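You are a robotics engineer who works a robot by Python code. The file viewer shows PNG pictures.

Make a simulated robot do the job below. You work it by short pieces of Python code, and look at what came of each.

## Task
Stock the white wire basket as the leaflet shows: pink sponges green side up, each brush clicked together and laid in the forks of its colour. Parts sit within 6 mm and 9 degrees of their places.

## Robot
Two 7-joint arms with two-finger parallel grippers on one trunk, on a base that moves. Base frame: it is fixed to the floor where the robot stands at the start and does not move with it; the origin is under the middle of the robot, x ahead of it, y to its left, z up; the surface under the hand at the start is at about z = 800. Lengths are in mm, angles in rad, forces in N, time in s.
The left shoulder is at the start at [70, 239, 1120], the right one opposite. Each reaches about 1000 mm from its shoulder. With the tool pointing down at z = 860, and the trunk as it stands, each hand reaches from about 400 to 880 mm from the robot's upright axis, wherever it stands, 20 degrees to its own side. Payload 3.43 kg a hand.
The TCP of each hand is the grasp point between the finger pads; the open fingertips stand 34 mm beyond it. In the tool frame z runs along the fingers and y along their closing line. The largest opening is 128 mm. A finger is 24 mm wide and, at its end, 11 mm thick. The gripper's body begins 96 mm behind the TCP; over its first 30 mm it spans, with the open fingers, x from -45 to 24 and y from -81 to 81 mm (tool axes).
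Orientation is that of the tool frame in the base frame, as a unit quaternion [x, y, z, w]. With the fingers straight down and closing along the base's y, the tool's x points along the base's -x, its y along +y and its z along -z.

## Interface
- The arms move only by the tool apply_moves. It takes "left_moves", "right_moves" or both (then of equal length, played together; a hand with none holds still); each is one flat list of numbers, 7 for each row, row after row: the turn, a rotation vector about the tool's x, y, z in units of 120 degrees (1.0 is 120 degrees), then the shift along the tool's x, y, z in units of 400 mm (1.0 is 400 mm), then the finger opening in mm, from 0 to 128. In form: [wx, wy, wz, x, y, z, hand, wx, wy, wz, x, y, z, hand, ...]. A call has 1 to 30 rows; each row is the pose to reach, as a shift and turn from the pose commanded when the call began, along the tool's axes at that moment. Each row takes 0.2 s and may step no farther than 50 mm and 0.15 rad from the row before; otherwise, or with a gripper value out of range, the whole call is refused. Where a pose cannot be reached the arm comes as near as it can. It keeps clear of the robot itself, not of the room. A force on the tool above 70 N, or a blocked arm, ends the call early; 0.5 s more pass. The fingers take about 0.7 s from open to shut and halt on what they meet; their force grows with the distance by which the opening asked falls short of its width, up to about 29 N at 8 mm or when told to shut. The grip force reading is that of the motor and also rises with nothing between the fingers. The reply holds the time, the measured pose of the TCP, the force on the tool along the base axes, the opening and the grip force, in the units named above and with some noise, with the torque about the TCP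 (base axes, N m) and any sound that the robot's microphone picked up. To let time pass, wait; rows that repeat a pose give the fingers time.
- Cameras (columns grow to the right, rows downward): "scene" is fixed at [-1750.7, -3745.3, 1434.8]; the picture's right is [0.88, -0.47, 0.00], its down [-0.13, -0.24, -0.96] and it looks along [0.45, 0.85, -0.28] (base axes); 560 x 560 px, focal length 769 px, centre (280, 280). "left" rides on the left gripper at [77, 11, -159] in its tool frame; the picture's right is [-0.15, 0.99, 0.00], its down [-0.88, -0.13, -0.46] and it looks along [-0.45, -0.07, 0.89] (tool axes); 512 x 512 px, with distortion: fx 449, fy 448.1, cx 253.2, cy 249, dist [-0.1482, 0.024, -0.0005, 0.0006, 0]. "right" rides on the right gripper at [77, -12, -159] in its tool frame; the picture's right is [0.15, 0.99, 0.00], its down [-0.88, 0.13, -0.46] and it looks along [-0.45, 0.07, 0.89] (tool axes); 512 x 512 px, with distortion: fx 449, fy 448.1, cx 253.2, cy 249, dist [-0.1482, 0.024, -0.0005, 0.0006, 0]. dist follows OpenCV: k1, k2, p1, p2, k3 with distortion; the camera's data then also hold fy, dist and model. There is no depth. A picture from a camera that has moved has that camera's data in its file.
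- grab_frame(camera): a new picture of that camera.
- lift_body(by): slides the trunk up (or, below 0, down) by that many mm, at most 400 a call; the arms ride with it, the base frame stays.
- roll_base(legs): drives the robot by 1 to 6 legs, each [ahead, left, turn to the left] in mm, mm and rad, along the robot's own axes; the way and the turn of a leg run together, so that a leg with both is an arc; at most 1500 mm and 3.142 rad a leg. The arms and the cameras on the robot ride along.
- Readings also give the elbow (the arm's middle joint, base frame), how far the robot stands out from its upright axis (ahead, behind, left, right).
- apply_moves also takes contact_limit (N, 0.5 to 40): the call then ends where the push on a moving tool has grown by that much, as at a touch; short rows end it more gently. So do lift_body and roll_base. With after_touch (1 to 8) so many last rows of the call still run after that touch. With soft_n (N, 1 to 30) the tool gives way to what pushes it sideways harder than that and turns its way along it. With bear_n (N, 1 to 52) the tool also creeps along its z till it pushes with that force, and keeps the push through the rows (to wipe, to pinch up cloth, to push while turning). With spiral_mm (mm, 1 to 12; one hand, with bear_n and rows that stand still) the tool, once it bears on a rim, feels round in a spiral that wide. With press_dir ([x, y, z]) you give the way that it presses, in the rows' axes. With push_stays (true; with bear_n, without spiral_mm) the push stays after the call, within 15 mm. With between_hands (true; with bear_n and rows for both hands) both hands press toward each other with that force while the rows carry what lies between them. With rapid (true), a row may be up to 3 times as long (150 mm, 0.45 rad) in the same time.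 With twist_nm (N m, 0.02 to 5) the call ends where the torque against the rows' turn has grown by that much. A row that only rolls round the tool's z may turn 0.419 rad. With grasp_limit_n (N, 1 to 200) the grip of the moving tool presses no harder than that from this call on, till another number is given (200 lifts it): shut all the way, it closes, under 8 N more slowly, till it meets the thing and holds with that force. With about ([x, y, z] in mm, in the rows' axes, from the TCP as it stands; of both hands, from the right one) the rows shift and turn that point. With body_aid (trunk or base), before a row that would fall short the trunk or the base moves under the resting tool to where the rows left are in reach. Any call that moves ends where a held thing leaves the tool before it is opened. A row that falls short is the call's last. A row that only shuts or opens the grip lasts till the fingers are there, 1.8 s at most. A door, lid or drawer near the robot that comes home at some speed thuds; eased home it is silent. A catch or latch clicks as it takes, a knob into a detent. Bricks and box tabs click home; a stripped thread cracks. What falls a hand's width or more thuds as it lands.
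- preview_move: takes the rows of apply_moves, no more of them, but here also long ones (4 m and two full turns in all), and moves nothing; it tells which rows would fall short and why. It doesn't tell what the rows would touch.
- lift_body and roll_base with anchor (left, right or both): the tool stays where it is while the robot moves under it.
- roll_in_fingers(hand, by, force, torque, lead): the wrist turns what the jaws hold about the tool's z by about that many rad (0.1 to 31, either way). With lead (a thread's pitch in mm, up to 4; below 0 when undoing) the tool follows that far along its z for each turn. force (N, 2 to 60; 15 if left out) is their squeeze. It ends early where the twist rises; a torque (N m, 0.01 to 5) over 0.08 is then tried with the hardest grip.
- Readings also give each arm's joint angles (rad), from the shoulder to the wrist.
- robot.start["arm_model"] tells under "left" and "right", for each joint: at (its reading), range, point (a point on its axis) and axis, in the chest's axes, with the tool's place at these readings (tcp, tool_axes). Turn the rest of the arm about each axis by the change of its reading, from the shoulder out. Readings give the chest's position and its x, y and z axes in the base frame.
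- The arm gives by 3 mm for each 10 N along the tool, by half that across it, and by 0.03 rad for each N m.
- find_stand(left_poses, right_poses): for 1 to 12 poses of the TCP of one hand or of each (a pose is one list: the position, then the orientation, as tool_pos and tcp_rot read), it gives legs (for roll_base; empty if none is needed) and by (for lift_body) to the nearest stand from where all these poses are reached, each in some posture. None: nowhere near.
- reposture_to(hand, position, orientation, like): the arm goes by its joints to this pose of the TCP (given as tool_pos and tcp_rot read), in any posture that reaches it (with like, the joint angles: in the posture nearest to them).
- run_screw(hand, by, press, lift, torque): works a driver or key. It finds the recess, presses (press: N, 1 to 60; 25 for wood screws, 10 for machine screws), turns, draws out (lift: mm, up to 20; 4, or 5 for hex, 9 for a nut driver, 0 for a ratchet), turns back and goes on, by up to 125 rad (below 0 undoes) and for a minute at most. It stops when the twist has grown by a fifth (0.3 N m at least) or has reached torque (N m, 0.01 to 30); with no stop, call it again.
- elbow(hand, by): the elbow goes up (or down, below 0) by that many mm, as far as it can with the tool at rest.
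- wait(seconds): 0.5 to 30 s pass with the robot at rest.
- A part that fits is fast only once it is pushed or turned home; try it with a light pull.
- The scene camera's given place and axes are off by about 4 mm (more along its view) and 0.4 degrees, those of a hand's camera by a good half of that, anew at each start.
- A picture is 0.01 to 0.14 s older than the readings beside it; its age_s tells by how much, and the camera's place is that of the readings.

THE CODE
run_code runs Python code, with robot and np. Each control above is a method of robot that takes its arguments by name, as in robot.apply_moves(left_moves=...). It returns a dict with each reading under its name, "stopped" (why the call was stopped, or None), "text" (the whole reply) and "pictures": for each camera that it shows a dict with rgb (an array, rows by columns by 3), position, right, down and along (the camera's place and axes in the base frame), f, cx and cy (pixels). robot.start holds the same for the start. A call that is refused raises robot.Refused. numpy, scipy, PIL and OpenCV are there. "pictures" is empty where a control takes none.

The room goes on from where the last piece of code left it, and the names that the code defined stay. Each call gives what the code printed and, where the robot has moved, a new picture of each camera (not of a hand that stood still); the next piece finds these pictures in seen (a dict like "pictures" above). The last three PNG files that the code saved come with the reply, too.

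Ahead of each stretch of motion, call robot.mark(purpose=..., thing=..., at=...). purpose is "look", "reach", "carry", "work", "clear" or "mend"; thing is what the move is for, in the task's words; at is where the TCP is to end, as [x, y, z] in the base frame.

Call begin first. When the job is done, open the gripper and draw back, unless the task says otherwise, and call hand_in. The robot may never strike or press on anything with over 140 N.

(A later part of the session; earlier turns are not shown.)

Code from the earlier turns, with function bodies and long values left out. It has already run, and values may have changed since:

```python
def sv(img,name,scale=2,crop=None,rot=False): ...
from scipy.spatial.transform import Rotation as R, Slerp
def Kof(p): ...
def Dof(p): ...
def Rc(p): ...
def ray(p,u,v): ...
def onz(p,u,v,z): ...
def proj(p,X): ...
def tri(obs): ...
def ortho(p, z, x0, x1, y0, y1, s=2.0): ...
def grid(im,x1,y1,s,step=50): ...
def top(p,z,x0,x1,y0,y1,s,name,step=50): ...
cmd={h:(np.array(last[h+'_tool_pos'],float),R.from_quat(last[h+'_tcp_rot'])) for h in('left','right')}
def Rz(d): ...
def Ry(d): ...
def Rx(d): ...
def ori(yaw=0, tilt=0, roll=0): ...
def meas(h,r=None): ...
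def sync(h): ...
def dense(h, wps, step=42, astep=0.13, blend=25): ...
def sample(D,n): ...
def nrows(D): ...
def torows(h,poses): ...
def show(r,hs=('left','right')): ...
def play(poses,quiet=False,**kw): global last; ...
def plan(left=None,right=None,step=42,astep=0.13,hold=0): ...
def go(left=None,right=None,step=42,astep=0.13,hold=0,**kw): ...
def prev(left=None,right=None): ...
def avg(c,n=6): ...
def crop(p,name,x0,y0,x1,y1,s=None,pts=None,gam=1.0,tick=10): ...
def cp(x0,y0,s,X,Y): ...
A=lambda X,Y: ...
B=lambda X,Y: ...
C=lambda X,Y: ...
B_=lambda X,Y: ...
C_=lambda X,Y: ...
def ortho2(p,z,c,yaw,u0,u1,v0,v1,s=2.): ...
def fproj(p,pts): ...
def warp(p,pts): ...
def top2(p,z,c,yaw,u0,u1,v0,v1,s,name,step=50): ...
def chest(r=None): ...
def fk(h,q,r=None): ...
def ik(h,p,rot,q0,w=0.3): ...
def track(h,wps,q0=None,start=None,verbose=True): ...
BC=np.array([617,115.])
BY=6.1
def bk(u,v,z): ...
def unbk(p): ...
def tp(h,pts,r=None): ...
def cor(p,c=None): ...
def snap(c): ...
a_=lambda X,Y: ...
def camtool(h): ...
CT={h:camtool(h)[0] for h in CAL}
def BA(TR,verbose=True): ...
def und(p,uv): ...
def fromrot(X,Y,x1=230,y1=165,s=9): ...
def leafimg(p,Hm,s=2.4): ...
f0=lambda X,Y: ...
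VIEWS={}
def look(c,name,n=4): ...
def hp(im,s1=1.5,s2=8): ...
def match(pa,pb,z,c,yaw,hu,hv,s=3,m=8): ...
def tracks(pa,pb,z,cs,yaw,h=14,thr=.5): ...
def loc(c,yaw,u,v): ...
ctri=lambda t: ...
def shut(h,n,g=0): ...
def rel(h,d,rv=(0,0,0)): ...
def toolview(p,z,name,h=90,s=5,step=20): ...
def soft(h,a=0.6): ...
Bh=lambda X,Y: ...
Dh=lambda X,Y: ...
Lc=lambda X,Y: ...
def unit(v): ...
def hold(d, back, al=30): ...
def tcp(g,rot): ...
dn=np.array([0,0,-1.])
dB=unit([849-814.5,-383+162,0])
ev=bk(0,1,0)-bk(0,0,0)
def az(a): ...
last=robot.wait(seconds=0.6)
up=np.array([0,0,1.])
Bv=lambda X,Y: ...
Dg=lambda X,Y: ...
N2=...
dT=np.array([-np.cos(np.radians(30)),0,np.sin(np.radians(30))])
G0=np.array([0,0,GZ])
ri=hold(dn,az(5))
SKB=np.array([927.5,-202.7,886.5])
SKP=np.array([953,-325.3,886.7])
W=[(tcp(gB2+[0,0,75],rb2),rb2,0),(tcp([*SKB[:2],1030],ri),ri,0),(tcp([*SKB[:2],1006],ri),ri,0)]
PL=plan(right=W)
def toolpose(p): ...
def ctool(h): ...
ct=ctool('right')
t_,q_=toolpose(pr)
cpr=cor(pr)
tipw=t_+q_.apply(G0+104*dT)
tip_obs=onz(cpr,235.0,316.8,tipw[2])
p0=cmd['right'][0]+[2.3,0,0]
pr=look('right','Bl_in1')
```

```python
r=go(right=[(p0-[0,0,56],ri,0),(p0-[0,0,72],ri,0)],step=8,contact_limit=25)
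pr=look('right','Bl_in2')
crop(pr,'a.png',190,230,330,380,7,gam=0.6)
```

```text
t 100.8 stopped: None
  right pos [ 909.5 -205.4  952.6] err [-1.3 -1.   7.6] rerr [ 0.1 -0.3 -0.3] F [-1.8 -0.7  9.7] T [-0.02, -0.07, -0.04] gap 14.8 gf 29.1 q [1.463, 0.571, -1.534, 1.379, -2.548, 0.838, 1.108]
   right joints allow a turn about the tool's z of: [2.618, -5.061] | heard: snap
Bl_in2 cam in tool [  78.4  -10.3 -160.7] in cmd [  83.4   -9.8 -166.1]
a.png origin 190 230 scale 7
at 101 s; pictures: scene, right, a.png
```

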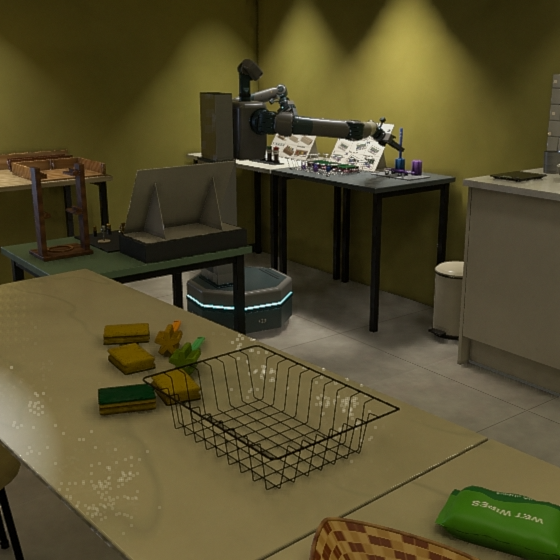

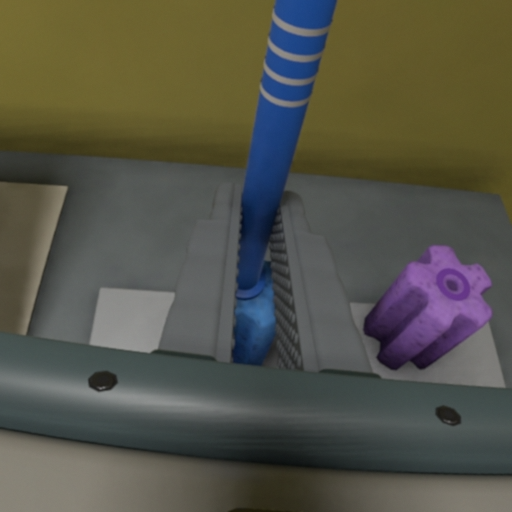

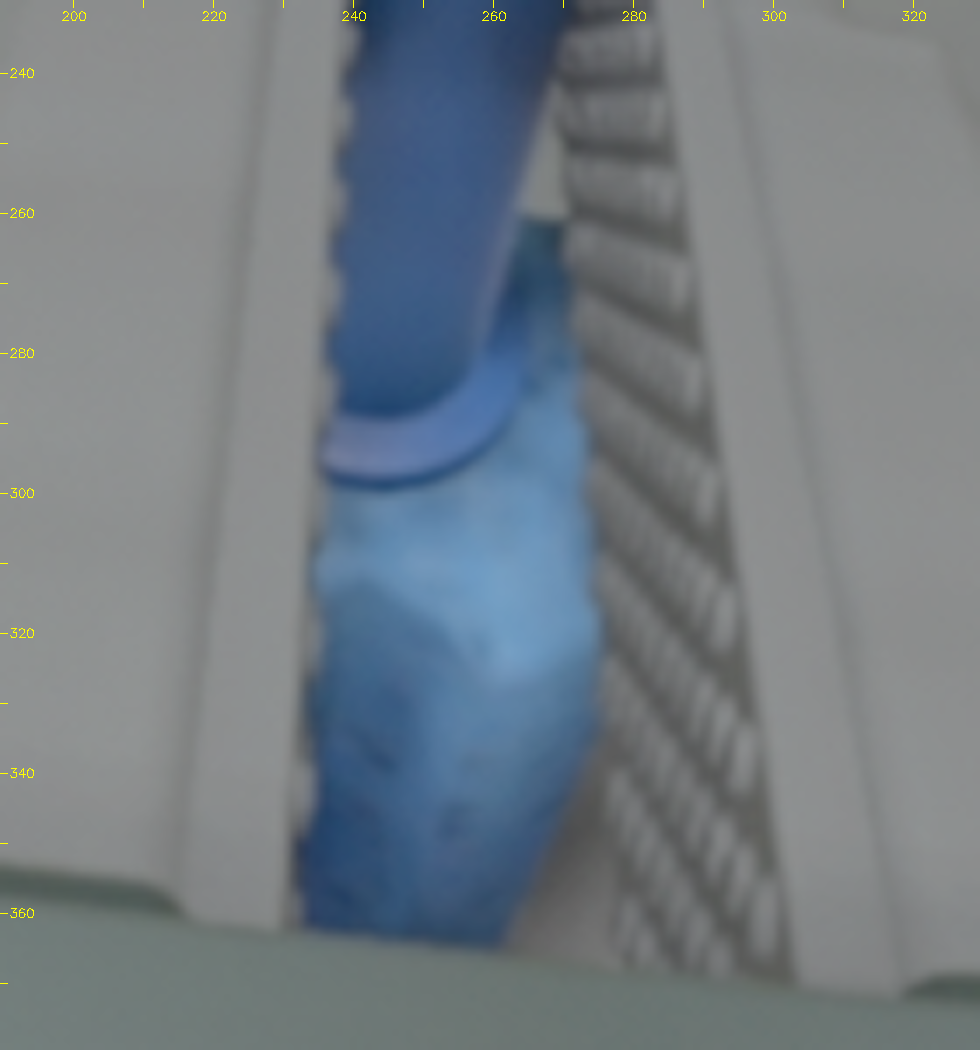

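```python
robot.mark(purpose='work',thing='blue brush',at=(p0+[0,0,-5]).tolist())
r=go(right=[(p0+[0,0,-5],ri,0)],step=30)
pr=look('right','Bl_up')
crop(pr,'a.png',190,230,330,380,7,gam=0.6)
sv(snap('scene')['rgb'],'s.png',7,(330,100,450,200))
def rolled(d,deg): return hold(d,dn*np.cos(np.radians(deg))+eu*np.sin(np.radians(deg)))
eu=bk(1,0,0)-bk(0,0,0)
for deg in(0,15):
    rf=rolled(ev,deg); track('right',[(tcp(bk(-34,-1,950),rf),rf,0),(tcp(bk(-34,-1,842),rf),rf,0)])
```

```text
t 102.0 stopped: None
  right pos [ 910.8 -205.4 1012.9] err [-0.  -1.   0.9] rerr [ 0.   0.2 -0.5] F [-0.6  0.7 -0.5] T [0.0, 0.02, 0.01] gap 14.8 gf 28.7 q [1.562, 0.574, -1.534, 1.388, -2.426, 0.892, 1.037]
   right joints allow a turn about the tool's z of: [2.618, -4.887]
Bl_up cam in tool [  77.   -10.8 -159.3] in cmd [  78.3  -10.4 -159.5]
a.png origin 190 230 scale 7
right [584.5  99.5 969.1] err 0.0 max 0.0 [1.36, 0.25, -1.14, 1.64, -1.58, 1.46, 2.8] elbow [ 486.2 -313.7 1052.4]
right [584.5  99.5 861.1] err 0.0 max 0.0 [1.21, 0.27, -1.22, 1.64, -1.7, 1.35, 2.73] elbow [ 468.2 -321.2  989.4]
right [579.6  98.9 968.4] err 0.0 max 0.0 [1.32, 0.29, -1.13, 1.85, -1.84, 1.41, 2.86] elbow [ 479.5 -330.8 1036.7]
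right [579.6  98.9 860.4] err 0.0 max 0.0 [1.16, 0.31, -1.23, 1.84, -1.99, 1.29, 2.8] elbow [ 456.8 -340.4  971.3]
at 102 s; pictures: scene, right, a.png, s.png
```

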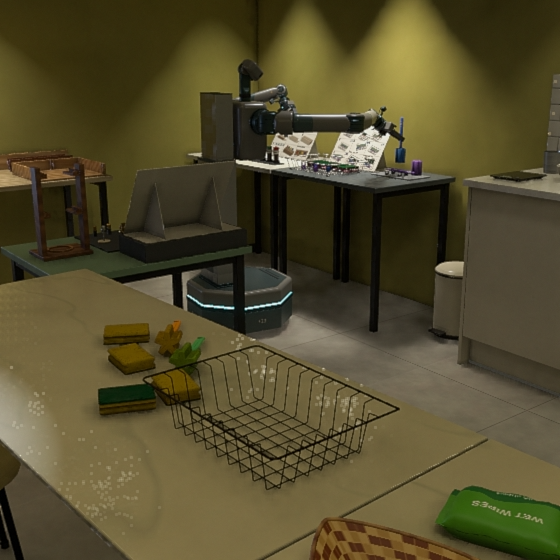

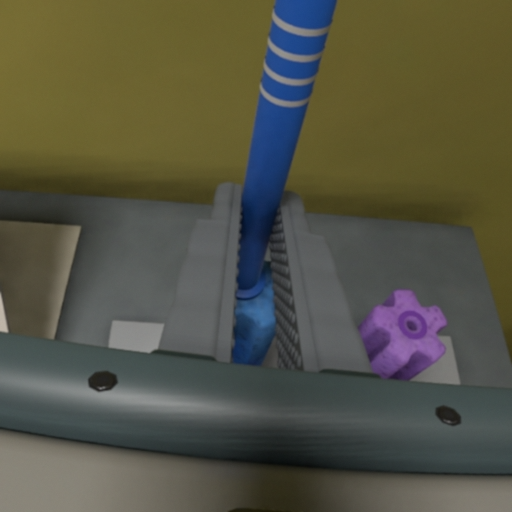

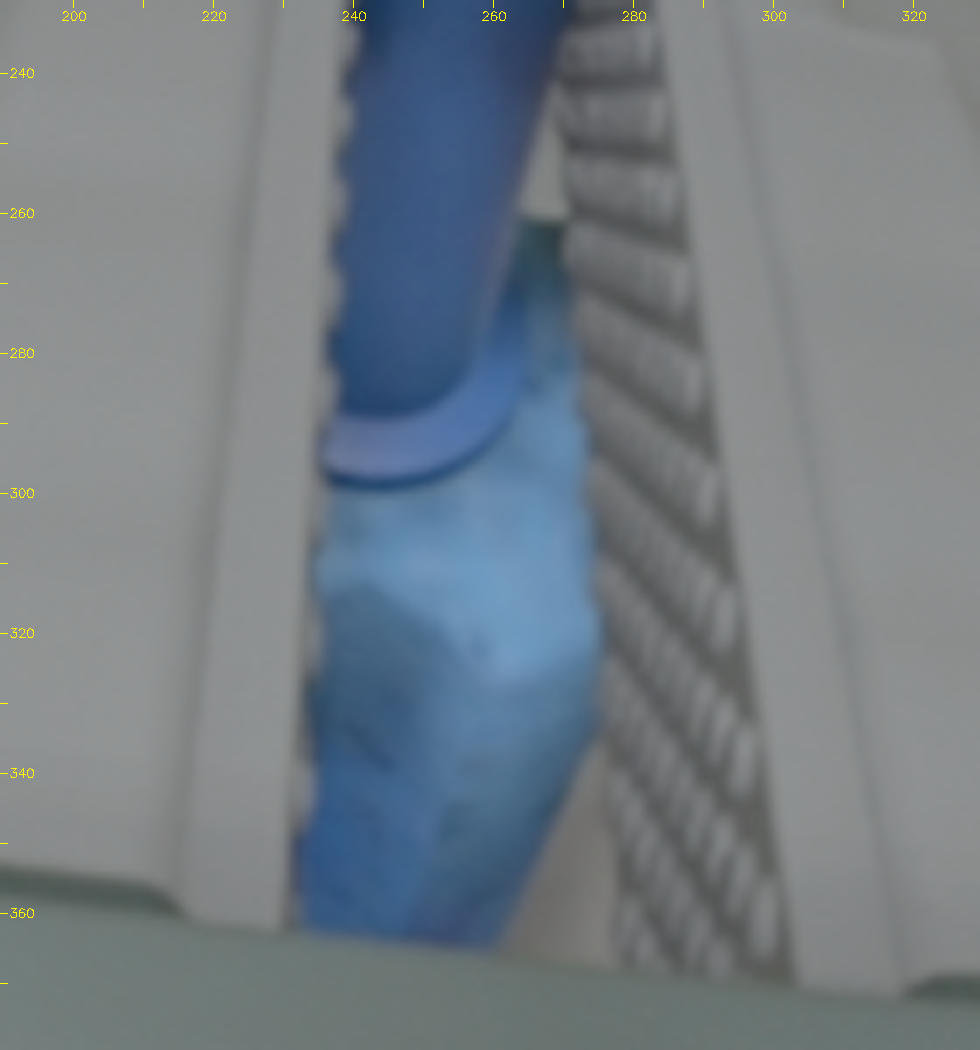

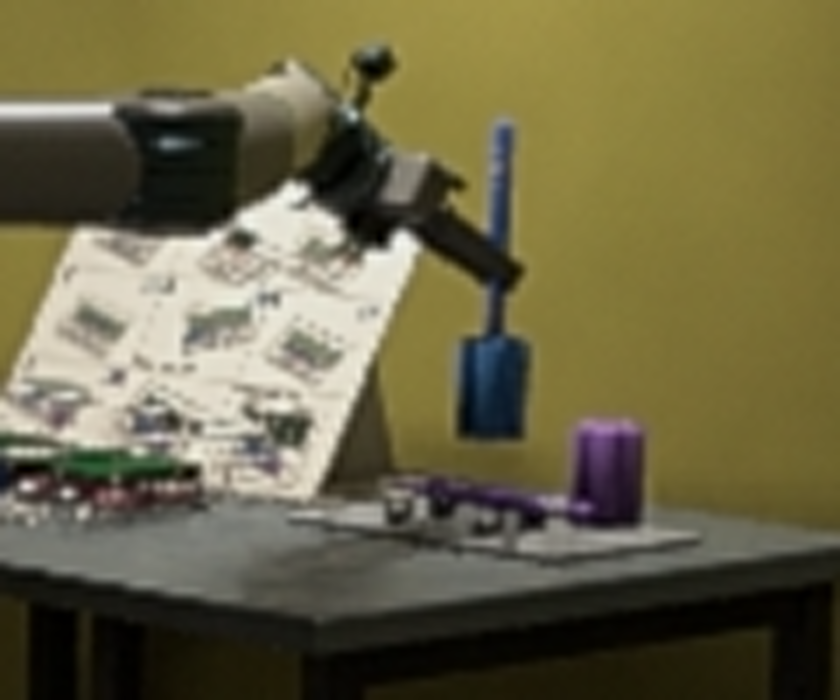

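```python
soft('right',.6)
rf=rolled(ev,14); sl=Slerp([0,1],R.concatenate([ri,rf]))
W=[([790,-170,1065],sl(0.28),0),(tcp(bk(-34,-1.5,965),rf),rf,0),(tcp(bk(-34,-1.5,882),rf),rf,0)]
PL=plan(right=W)
for p,q,g in PL['right']:
    print(p,'head end',p+q.apply(G0+135*dT),'end',p+q.apply(G0-118*dT))
r=robot.preview_move(right_moves=torows('right',PL['right']+[(tcp(bk(-34,-1.5,842),rf),rf,0)])); print(r['text'])
```

```text
[ 894.3 -200.2 1019.7] head end [ 906.9 -192.5  873.2] end [ 918.1 -204.4 1125.7]
[ 866.9 -192.3 1031.6] head end [ 869.7 -173.8  885.6] end [ 897.7 -206.2 1134.9]
[ 839.5 -184.3 1043.5] head end [ 833.3 -154.5  899.5] end [ 876.4 -208.2 1142.9]
[ 812.1 -176.4 1055.4] head end [ 797.8 -135.   914.8] end [ 854.2 -210.2 1149.7]
[ 786.4 -165.4 1063.6] head end [ 765.1 -112.3  927.9] end [ 832.6 -209.1 1151.7]
[ 768.  -141.9 1056.5] head end [740.9 -77.1 927. ] end [ 817.3 -195.  1137.4]
[ 749.6 -118.3 1049.3] head end [717.9 -42.1 927.4] end [ 800.7 -180.6 1122.2]
[ 731.2  -94.8 1042.2] head end [696.2  -7.4 928.9] end [ 783.  -165.6 1106.3]
[ 712.7  -71.3 1035. ] head end [675.8  26.7 931.4] end [ 764.1 -149.9 1089.7]
[ 694.3  -47.7 1027.9] head end [656.8  60.1 934.8] end [ 744.1 -133.4 1072.6]
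[ 675.9  -24.2 1020.7] head end [639.3  92.6 939. ] end [ 722.8 -116.  1055.2]
[ 657.5   -0.7 1013.6] head end [623.1 124.2 943.6] end [ 700.5  -97.5 1037.6]
[ 639.1   22.9 1006.4] head end [608.3 154.7 948.6] end [ 677.1  -78.  1020. ]
[620.7  46.4 999.3] head end [594.7 184.  953.8] end [ 652.8  -57.4 1002.5]
[602.3  69.9 992.1] head end [582.4 212.  959. ] end [627.5 -35.5 985.3]
[583.8  93.5 985. ] head end [571.2 238.7 964. ] end [601.5 -12.5 968.5]
[579.9  98.5 952.2] head end [569.  244.1 933.7] end [595.9  -7.4 933.7]
[579.9  98.5 918.4] head end [569.  244.1 899.9] end [595.9  -7.4 899.9]
[579.9  98.5 900.5] head end [569.  244.1 882. ] end [595.9  -7.4 882. ]
every row is in reach
at 102 s; pictures: scene
```

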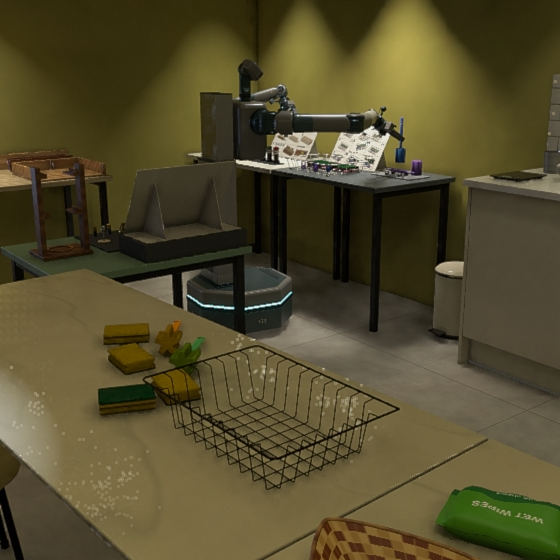

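```python
robot.mark(purpose='carry',thing='blue brush',at=tcp(bk(-34,-1.5,842),rf).tolist())
play(PL)
pr=look('right','Bl_fork'); pl=look('left','Bl_fork_l')
crop(pl,'a.png',40,40,280,280,4,gam=0.8)
top2(cor(pr),851,BC,BY,-130,40,-140,140,4,'b.png',20)
print(last['right_elbow'])
```

```text
t 106.2 stopped: None
  right pos [577.9  96.8 899.3] err [-2.  -1.7 -1.2] rerr [-0.  -0.2 -0. ] F [-1.1  0.2 -0.6] T [-0.01, 0.02, 0.04] gap 14.8 gf 29.4 q [1.244, 0.318, -1.222, 1.866, -1.915, 1.319, 2.852]
   right joints allow a turn about the tool's z of: [0.175, -5.934]
Bl_fork cam in tool [  76.2  -12.  -160.2] in cmd [  77.6   -9.2 -160.5]
Bl_fork_l cam in tool [  75.1   10.8 -157.5] in cmd [  74.6    9.4 -159.3]
a.png origin 40 40 scale 4
[466.3, -346.3, 1002.2]
at 106 s; pictures: scene, right, a.png, b.png
```

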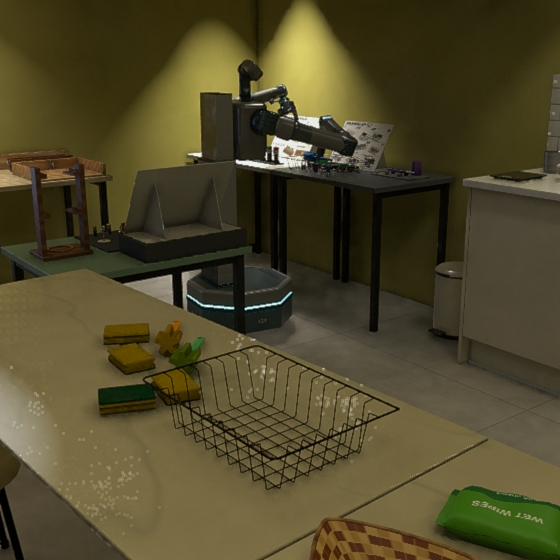

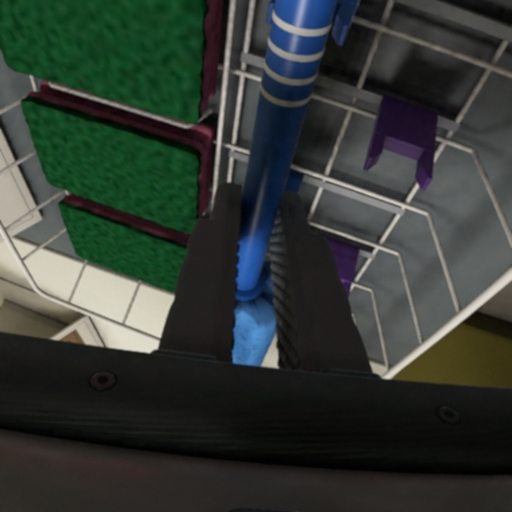

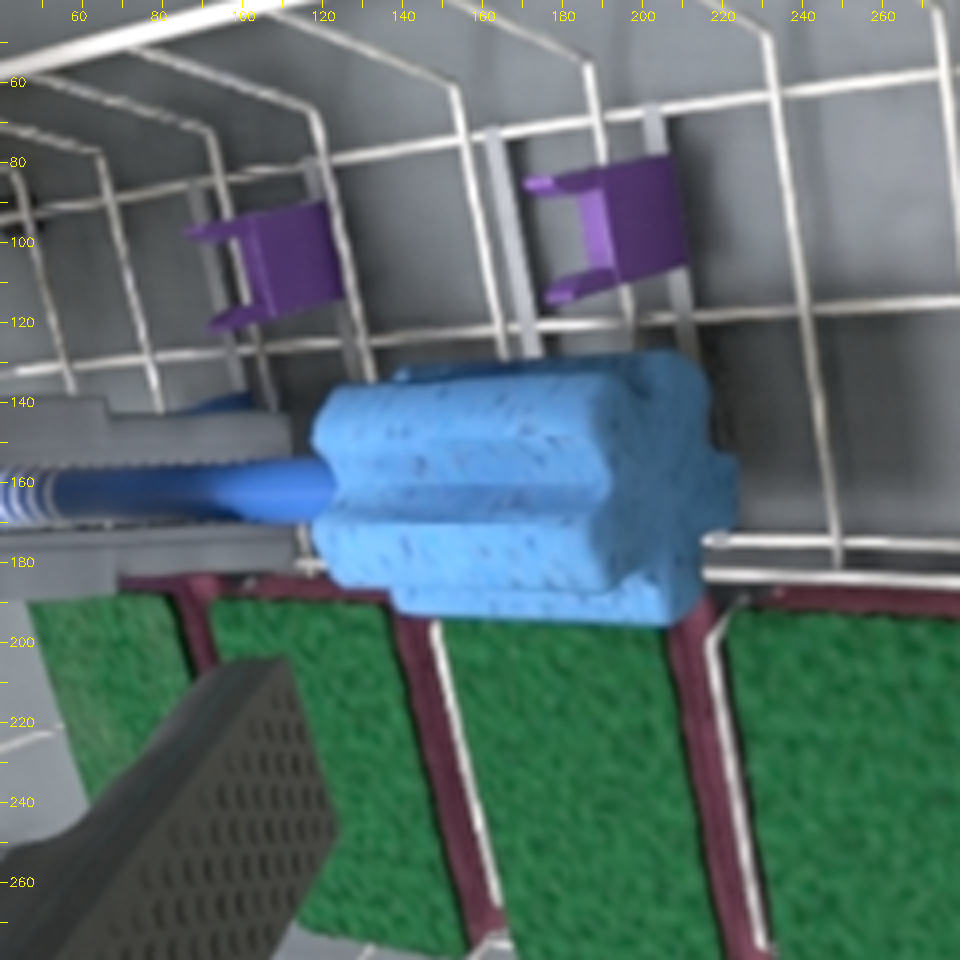

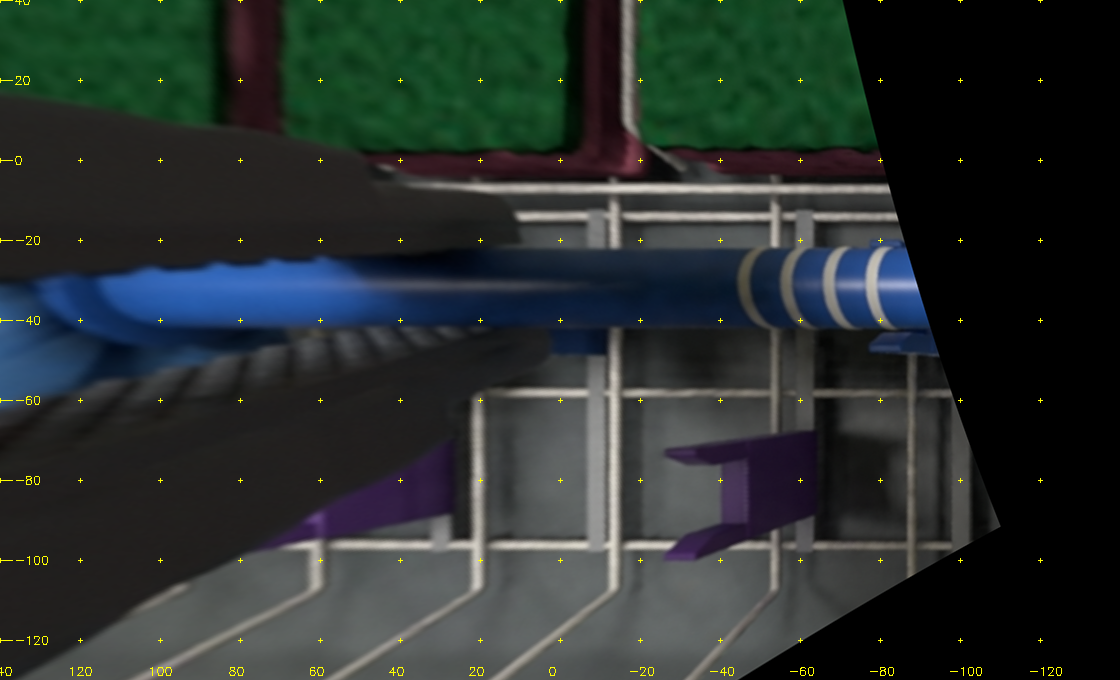

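```python
t_,q_=toolpose(pr)
for s_ in(-80,0,36,55): print(s_,unbk(t_+q_.apply(G0+s_*dT)))
print('cam',unbk(cor(pr)['position']))
cl=cor(pl)
pts=[t_+q_.apply(G0+s_*dT) for s_ in(55,135)]
crop(cl,'a.png',40,40,280,280,4,pts=pts+[t_+q_.apply(G0+s_*dT+[0,y,0]) for s_ in range(-80,50,10) for y in(-8,8)])
top2(cor(pr),t_[2]-18.5,BC,BY,-70,10,-110,80,5,'b.png',10)
```

```text
-80 [-36.3 -83.2 879.9]
0 [-36.1  -3.2 879.8]
36 [-36.1  32.8 879.7]
55 [-36.   51.8 879.7]
cam [ -52.9 -159.6  996.7]
a.png origin 40 40 scale 4
at 106 s; pictures: a.png, b.png
```

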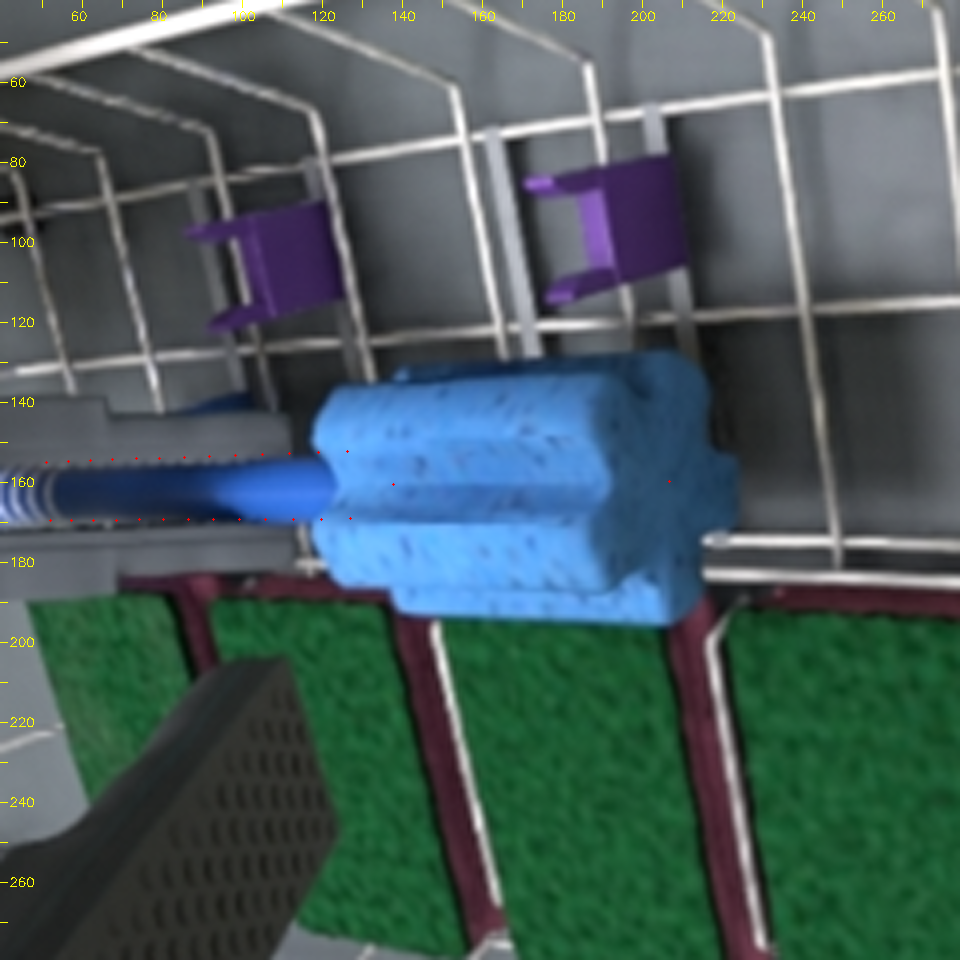

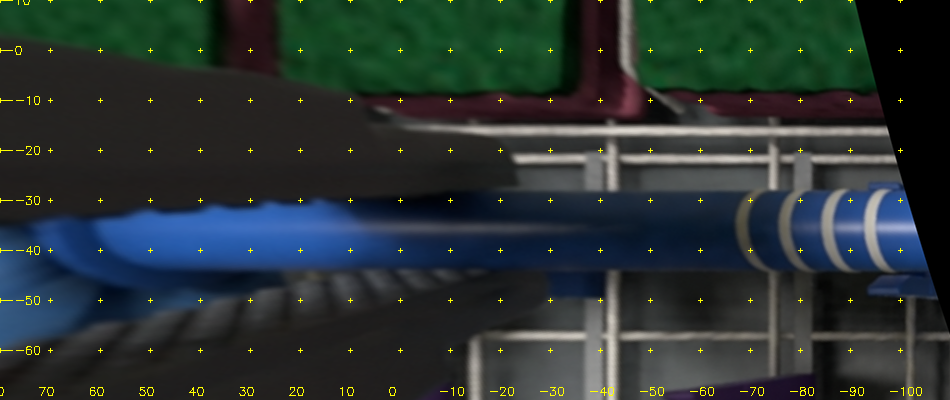

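```python
p1=cmd['right'][0]+2.1*eu+1.3*ev
r=go(right=[(p1-[0,0,14],rf,0),(p1-[0,0,43],rf,0)],step=14,contact_limit=2.5)
pr=look('right','Bl_set'); pl=look('left','Bl_set_l')
t_,q_=toolpose(pr)
for s_ in(-80,0,36,55): print(s_,unbk(t_+q_.apply(G0+s_*dT)))
crop(pl,'a.png',40,40,280,280,4,gam=0.8)
top2(cor(pr),841,BC,BY,-110,20,-120,100,5,'b.png',10)
```

```text
t 108.6 stopped: stopped in row 5 (right hand): the force on the tool changed by as much as was asked; the commanded pose now lies on the row's line, as far along as the tool got
  right pos [581.7  98.5 863.1] err [-0.2 -1.5  5.6] rerr [-0.  -0.2 -0. ] F [-0.3  0.6  0.8] T [0.02, -0.01, -0.02] gap 14.8 gf 29.3 q [1.19, 0.316, -1.244, 1.841, -1.965, 1.281, 2.822]
   right joints allow a turn about the tool's z of: [0.698, -5.934] | stopped in row 5 (right hand): the force on the tool changed by as much as was asked; the commanded pose now lies on the row's line, as far along as the tool got
Bl_set cam in tool [  73.7  -12.7 -160.5] in cmd [  73.7  -12.7 -160.5]
Bl_set_l cam in tool [  75.2   10.7 -157.6] in cmd [  74.4    9.4 -159. ]
-80 [-32.3 -80.  845.3]
0 [-32.2   0.  845.1]
36 [-32.2  36.  845.1]
55 [-32.1  55.  845. ]
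a.png origin 40 40 scale 4
at 109 s; pictures: scene, right, a.png, b.png
```

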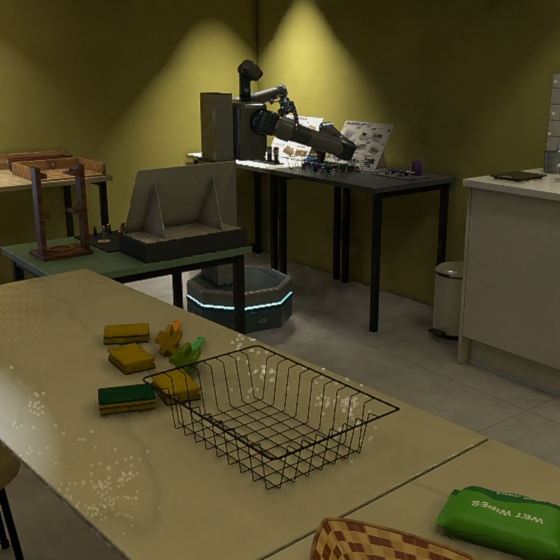

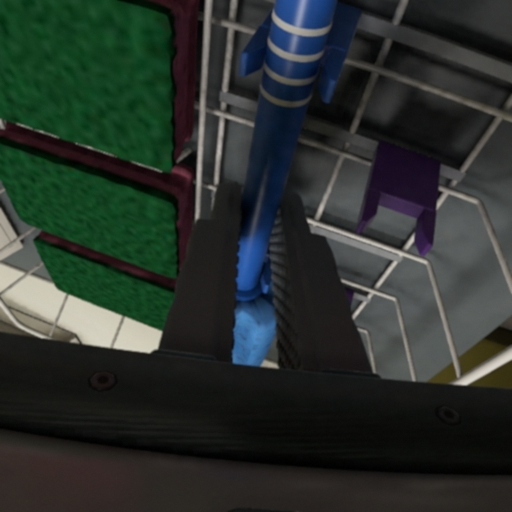

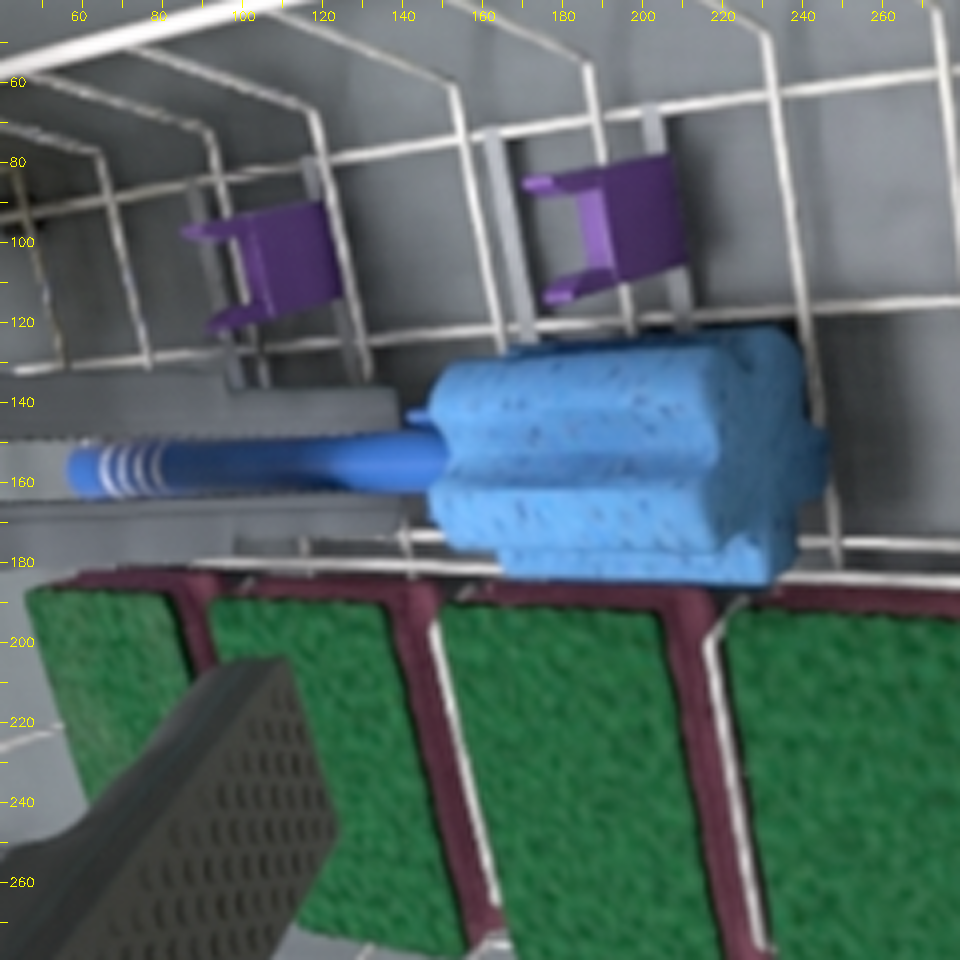

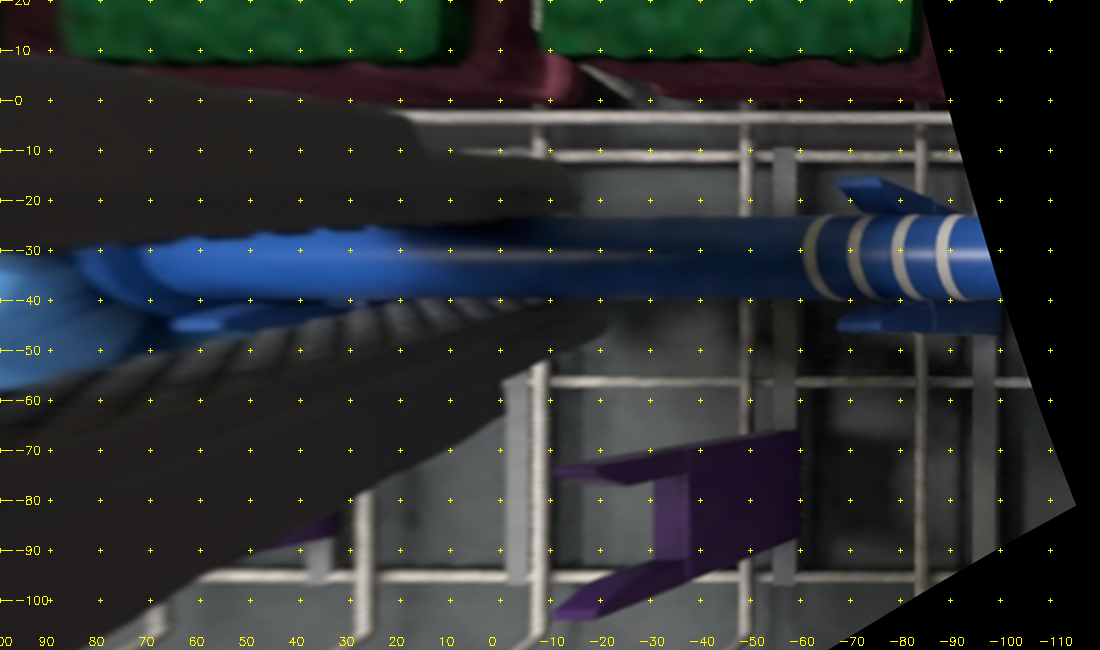

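```python
dP=Rz(-0.2).apply(-dB); colP=np.array([870.5,-205.7,827.7]); gP=colP-55*dP
rp=hold(dP,dn); rip=hold(dn,az(29)); rpf=hold(-ev,dn)
WP=[(tcp(gP,rp)+60*up,rp),(tcp(gP,rp),rp),(tcp([*SKP[:2],1030],rip),rip),(tcp([*SKP[:2],941],rip),rip),(tcp(bk(-86,8,950),rpf),rpf),(tcp(bk(-86,8,844),rpf),rpf)]
for a,l,t in[(100,0,0),(90,0,.12),(55,0,.22)]:
    print(a,l,t); Rb=R.from_rotvec([0,0,t]).inv()
    track('right',[(Rb.apply(p-[a,l,0]),Rb*r_,0) for p,r_ in WP])
print(last['stands out'],last['robot x, y, heading'],last['chest position'])
```

```text
100 0 0
right [ 780.5 -270.9  906.8] err 0.0 max 0.0 [1.41, 0.47, -1.08, 0.68, -1.46, 1.7, 1.63] elbow [ 462.1 -404.8 1077.4]
right [ 780.5 -270.9  846.8] err 0.0 max 0.0 [1.34, 0.45, -1.09, 0.64, -1.47, 1.63, 1.57] elbow [ 460.2 -398.5 1048.5]
right [ 836.3 -334.5 1041. ] err 0.0 max 0.0 [1.31, 0.89, -1.04, 1.44, -1.74, 0.82, -0.04] elbow [ 354.7 -552.5 1066.7]
right [ 836.3 -334.5  952. ] err 0.0 max 0.0 [1.17, 0.89, -1.06, 1.43, -1.77, 0.68, -0.08] elbow [ 343.8 -552.5 1027.6]
right [429.5 124.8 969.1] err 0.0 max 0.0 [1.77, -0.27, -1.63, 1.56, -1.3, 1.98, 0.15] elbow [ 466.3  -91.  1204.8]
right [429.5 124.8 863.1] err 0.0 max 0.0 [1.62, -0.29, -1.78, 1.56, -1.43, 1.87, 0.16] elbow [ 471.2  -83.7 1140.1]
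90 0 0.12
right [ 752.3 -363.6  906.8] err 0.0 max 0.0 [1.36, 0.66, -1.05, 0.82, -1.43, 1.69, 1.69] elbow [ 420.5 -477.9 1068.5]
right [ 752.3 -363.6  846.8] err 0.0 max 0.0 [1.28, 0.65, -1.06, 0.79, -1.44, 1.62, 1.63] elbow [ 418.1 -473.1 1040.2]
right [ 800.2 -433.4 1041. ] err 0.0 max 0.0 [1.26, 1.06, -1.0, 1.5, -1.72, 0.8, -0.02] elbow [ 296.  -597.6 1071.6]
right [ 800.2 -433.4  952. ] err 0.0 max 0.0 [1.11, 1.06, -1.03, 1.49, -1.75, 0.64, -0.05] elbow [ 285.5 -597.6 1038.8]
right [451.2  71.2 969.1] err 0.0 max 0.0 [1.76, -0.13, -1.64, 1.64, -1.28, 1.98, 0.21] elbow [ 482.7 -146.3 1203.3]
right [451.2  71.2 863.1] err 0.0 max 0.0 [1.62, -0.15, -1.77, 1.63, -1.42, 1.87, 0.22] elbow [ 488.3 -139.7 1137.5]
55 0 0.22
right [ 746.4 -444.6  906.8] err 0.0 max 0.0 [1.38, 0.72, -1.05, 0.68, -1.44, 1.7, 1.61] elbow [ 408.  -497.2 1078.8]
right [ 746.4 -444.6  846.8] err 0.0 max 0.0 [1.3, 0.7, -1.05, 0.64, -1.44, 1.63, 1.54] elbow [ 407.7 -491.  1050.8]
right [ 787.1 -518.8 1041. ] err 0.0 max 0.0 [1.23, 1.15, -0.97, 1.43, -1.67, 0.79, -0.09] elbow [ 265.2 -615.9 1077.2]
right [ 787.1 -518.8  952. ] err 0.0 max 0.0 [1.08, 1.15, -1.0, 1.42, -1.67, 0.61, -0.13] elbow [ 255.8 -615.7 1047.6]
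right [490.3  18.2 969.1] err 0.0 max 0.0 [1.76, -0.01, -1.67, 1.64, -1.29, 1.98, 0.18] elbow [ 490.7 -201.1 1204.2]
right [490.3  18.2 863.1] err 0.0 max 0.0 [1.62, -0.02, -1.78, 1.64, -1.44, 1.87, 0.2] elbow [ 497.3 -195.2 1138.4]
[634.0, 299.0, 708.0, 412.0] [0.9, 0.6, 0.001] [4.4, 2.3, 1124.4]
at 109 s; pictures: none, as the robot has not moved
```

```python
cmd['right']=(cmd['right'][0],rf)
bdir=dn*np.cos(np.radians(14))+eu*np.sin(np.radians(14))
Rb=R.from_rotvec([0,0,.12]); offb=np.array([89.8,5.4,0])
pre=(Rb.inv().apply(tcp(gP,rp)+72*up-offb),Rb.inv()*rp)
robot.mark(purpose='clear',thing='blue brush',at=(cmd['right'][0]-70*bdir).tolist())
play({'right':[(*cmd['right'],28)]})
go(right=[(cmd['right'][0]-70*bdir,rf,28),([610,0,975],rf,34),(*pre,40)])
pl=look('left','Bl_done_l')
crop(pl,'a.png',40,40,280,280,4,gam=0.8)
top2(cor(pl),841,BC,BY,-160,180,-240,240,2.4,'b.png',20)
```

```text
t 109.0 stopped: None
  right pos [581.3  98.7 863.4] err [-0.4  0.2  0.3] rerr [-0.1 -0.2 -0.1] F [ 0.5 -0.2  0. ] T [0.03, -0.01, -0.01] gap 28.5 gf 0.0 q [1.19, 0.318, -1.244, 1.841, -1.963, 1.283, 2.82]
   right joints allow a turn about the tool's z of: [0.698, -5.934]
t 113.4 stopped: None
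  right pos [ 751.4 -368.1  919.1] err [-0.5  0.9  0.3] rerr [ 0.  -0.2  0.1] F [ 0.8  0.2 -0.1] T [0.05, 0.01, 0.02] gap 39.9 gf 0.1 q [1.367, 0.684, -1.035, 0.86, -1.433, 1.702, 1.719]
   right joints allow a turn about the tool's z of: [1.222, -4.712]
Bl_done_l cam in tool [  75.4   12.4 -158.3] in cmd [  74.7    9.5 -158.5]
a.png origin 40 40 scale 4
at 113 s; pictures: scene, right, a.png, b.png
```

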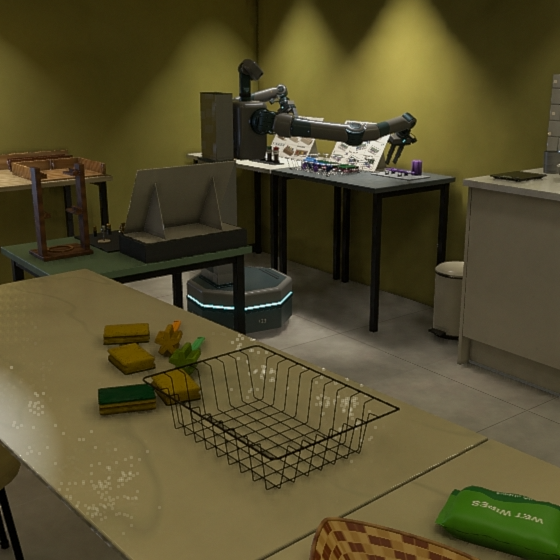

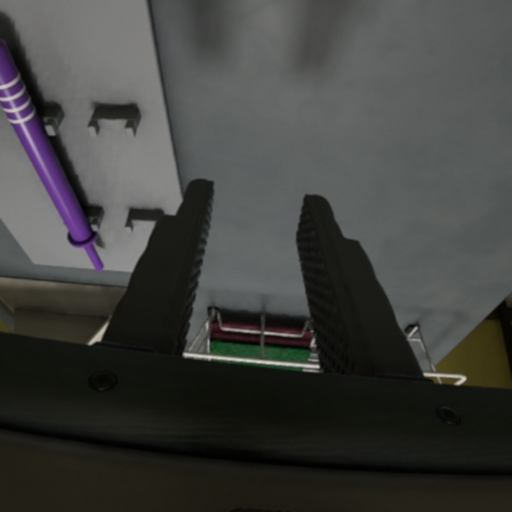

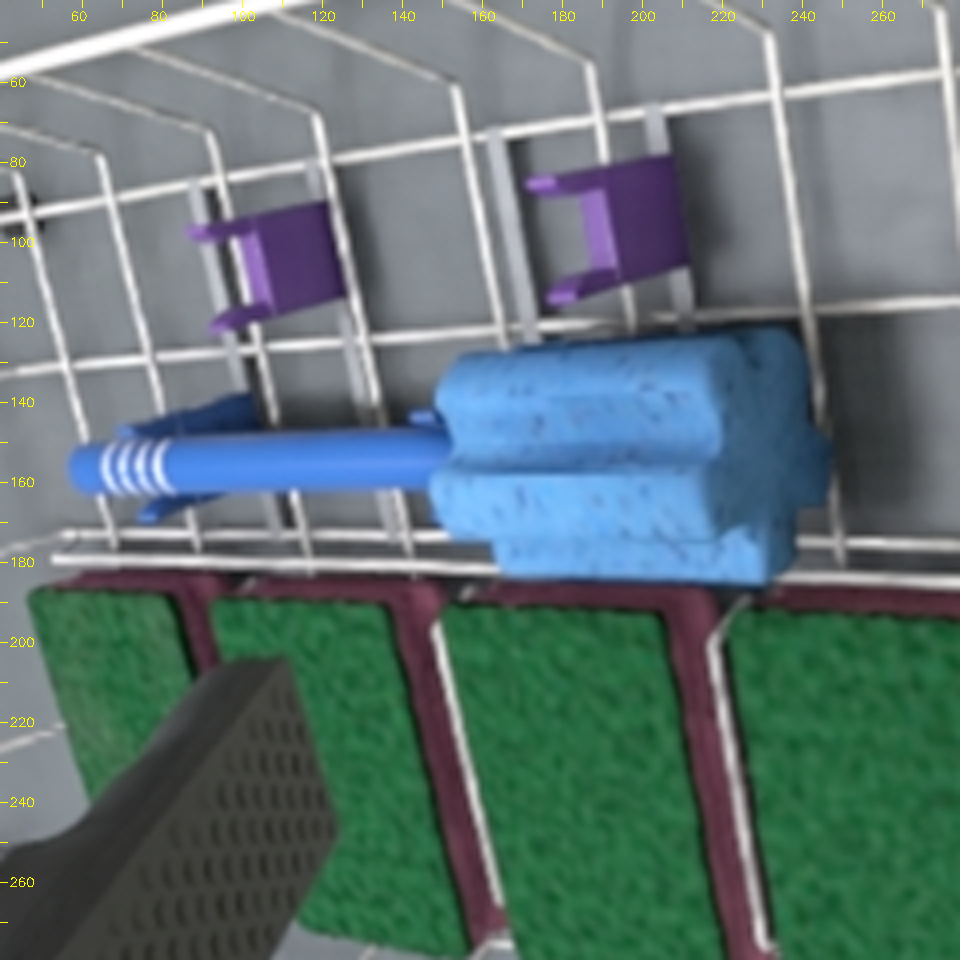

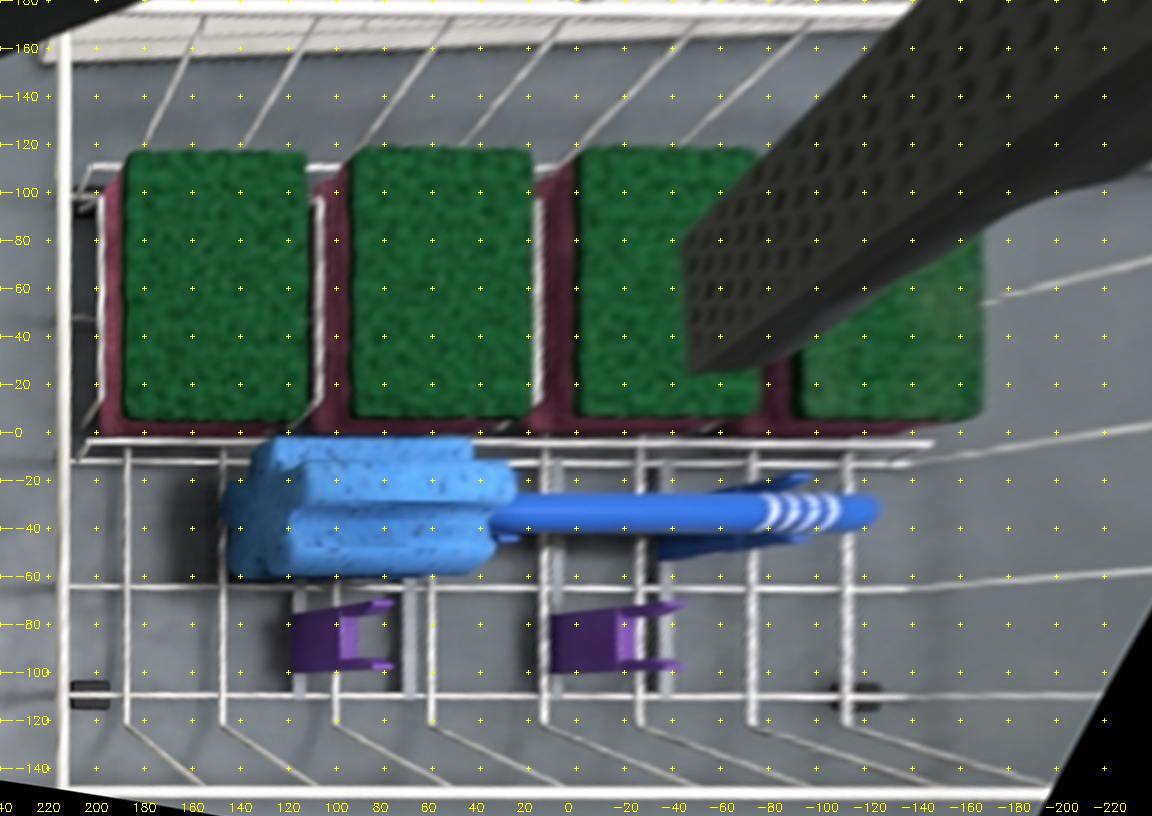

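```python
robot.mark(purpose='reach',thing='purple brush handle',at=tcp(gP,rp).tolist())
last=robot.roll_base(legs=[[90,0,0.12]])
print(last['stopped'],last['robot x, y, heading'])
sync('left'); sync('right'); show(last)
pr=look('right','Pu_hover'); pl=look('left','park3')
YP=np.degrees(np.arctan2(dP[1],dP[0]))
top2(cor(pr),827.7,gP,YP,-110,160,-110,130,4,'a.png',20)
top2(cor(pl),841,BC,BY,-160,180,-240,240,2.4,'b.png',20)
t_,q_=toolpose(pr); print(t_,np.degrees((q_*rp.inv()).as_rotvec()),tcp(gP,rp))
```

```text
None [91.6, 6.8, 0.122]
t 115.0 stopped: None
  left pos [ 581.7  446.7 1041.5] err [0. 0. 0.] rerr [0. 0. 0.] F [ 0.1  0.6 -0.4] T [-0.02, 0.01, -0.03] gap 126.1 gf 0.1 q [1.705, 1.23, -1.417, 1.747, -1.033, 1.555, -2.443]
  right pos [ 880.4 -266.9  918.3] err [0. 0. 0.] rerr [0. 0. 0.] F [-0.3  0.6  0.5] T [-0.02, 0.0, 0.03] gap 39.9 gf 0.1 q [1.37, 0.681, -1.037, 0.86, -1.436, 1.703, 1.723]
Pu_hover cam in tool [  75.5  -11.7 -161.4] in cmd [  75.5  -11.7 -161.4]
park3 cam in tool [  75.8   13.3 -157.8] in cmd [  75.8   13.3 -157.8]
[ 879.5 -267.   919.1] [-0.2  0.   0.1] [ 880.5 -270.9  846.8]
at 115 s; pictures: scene, right, left, a.png, b.png
```

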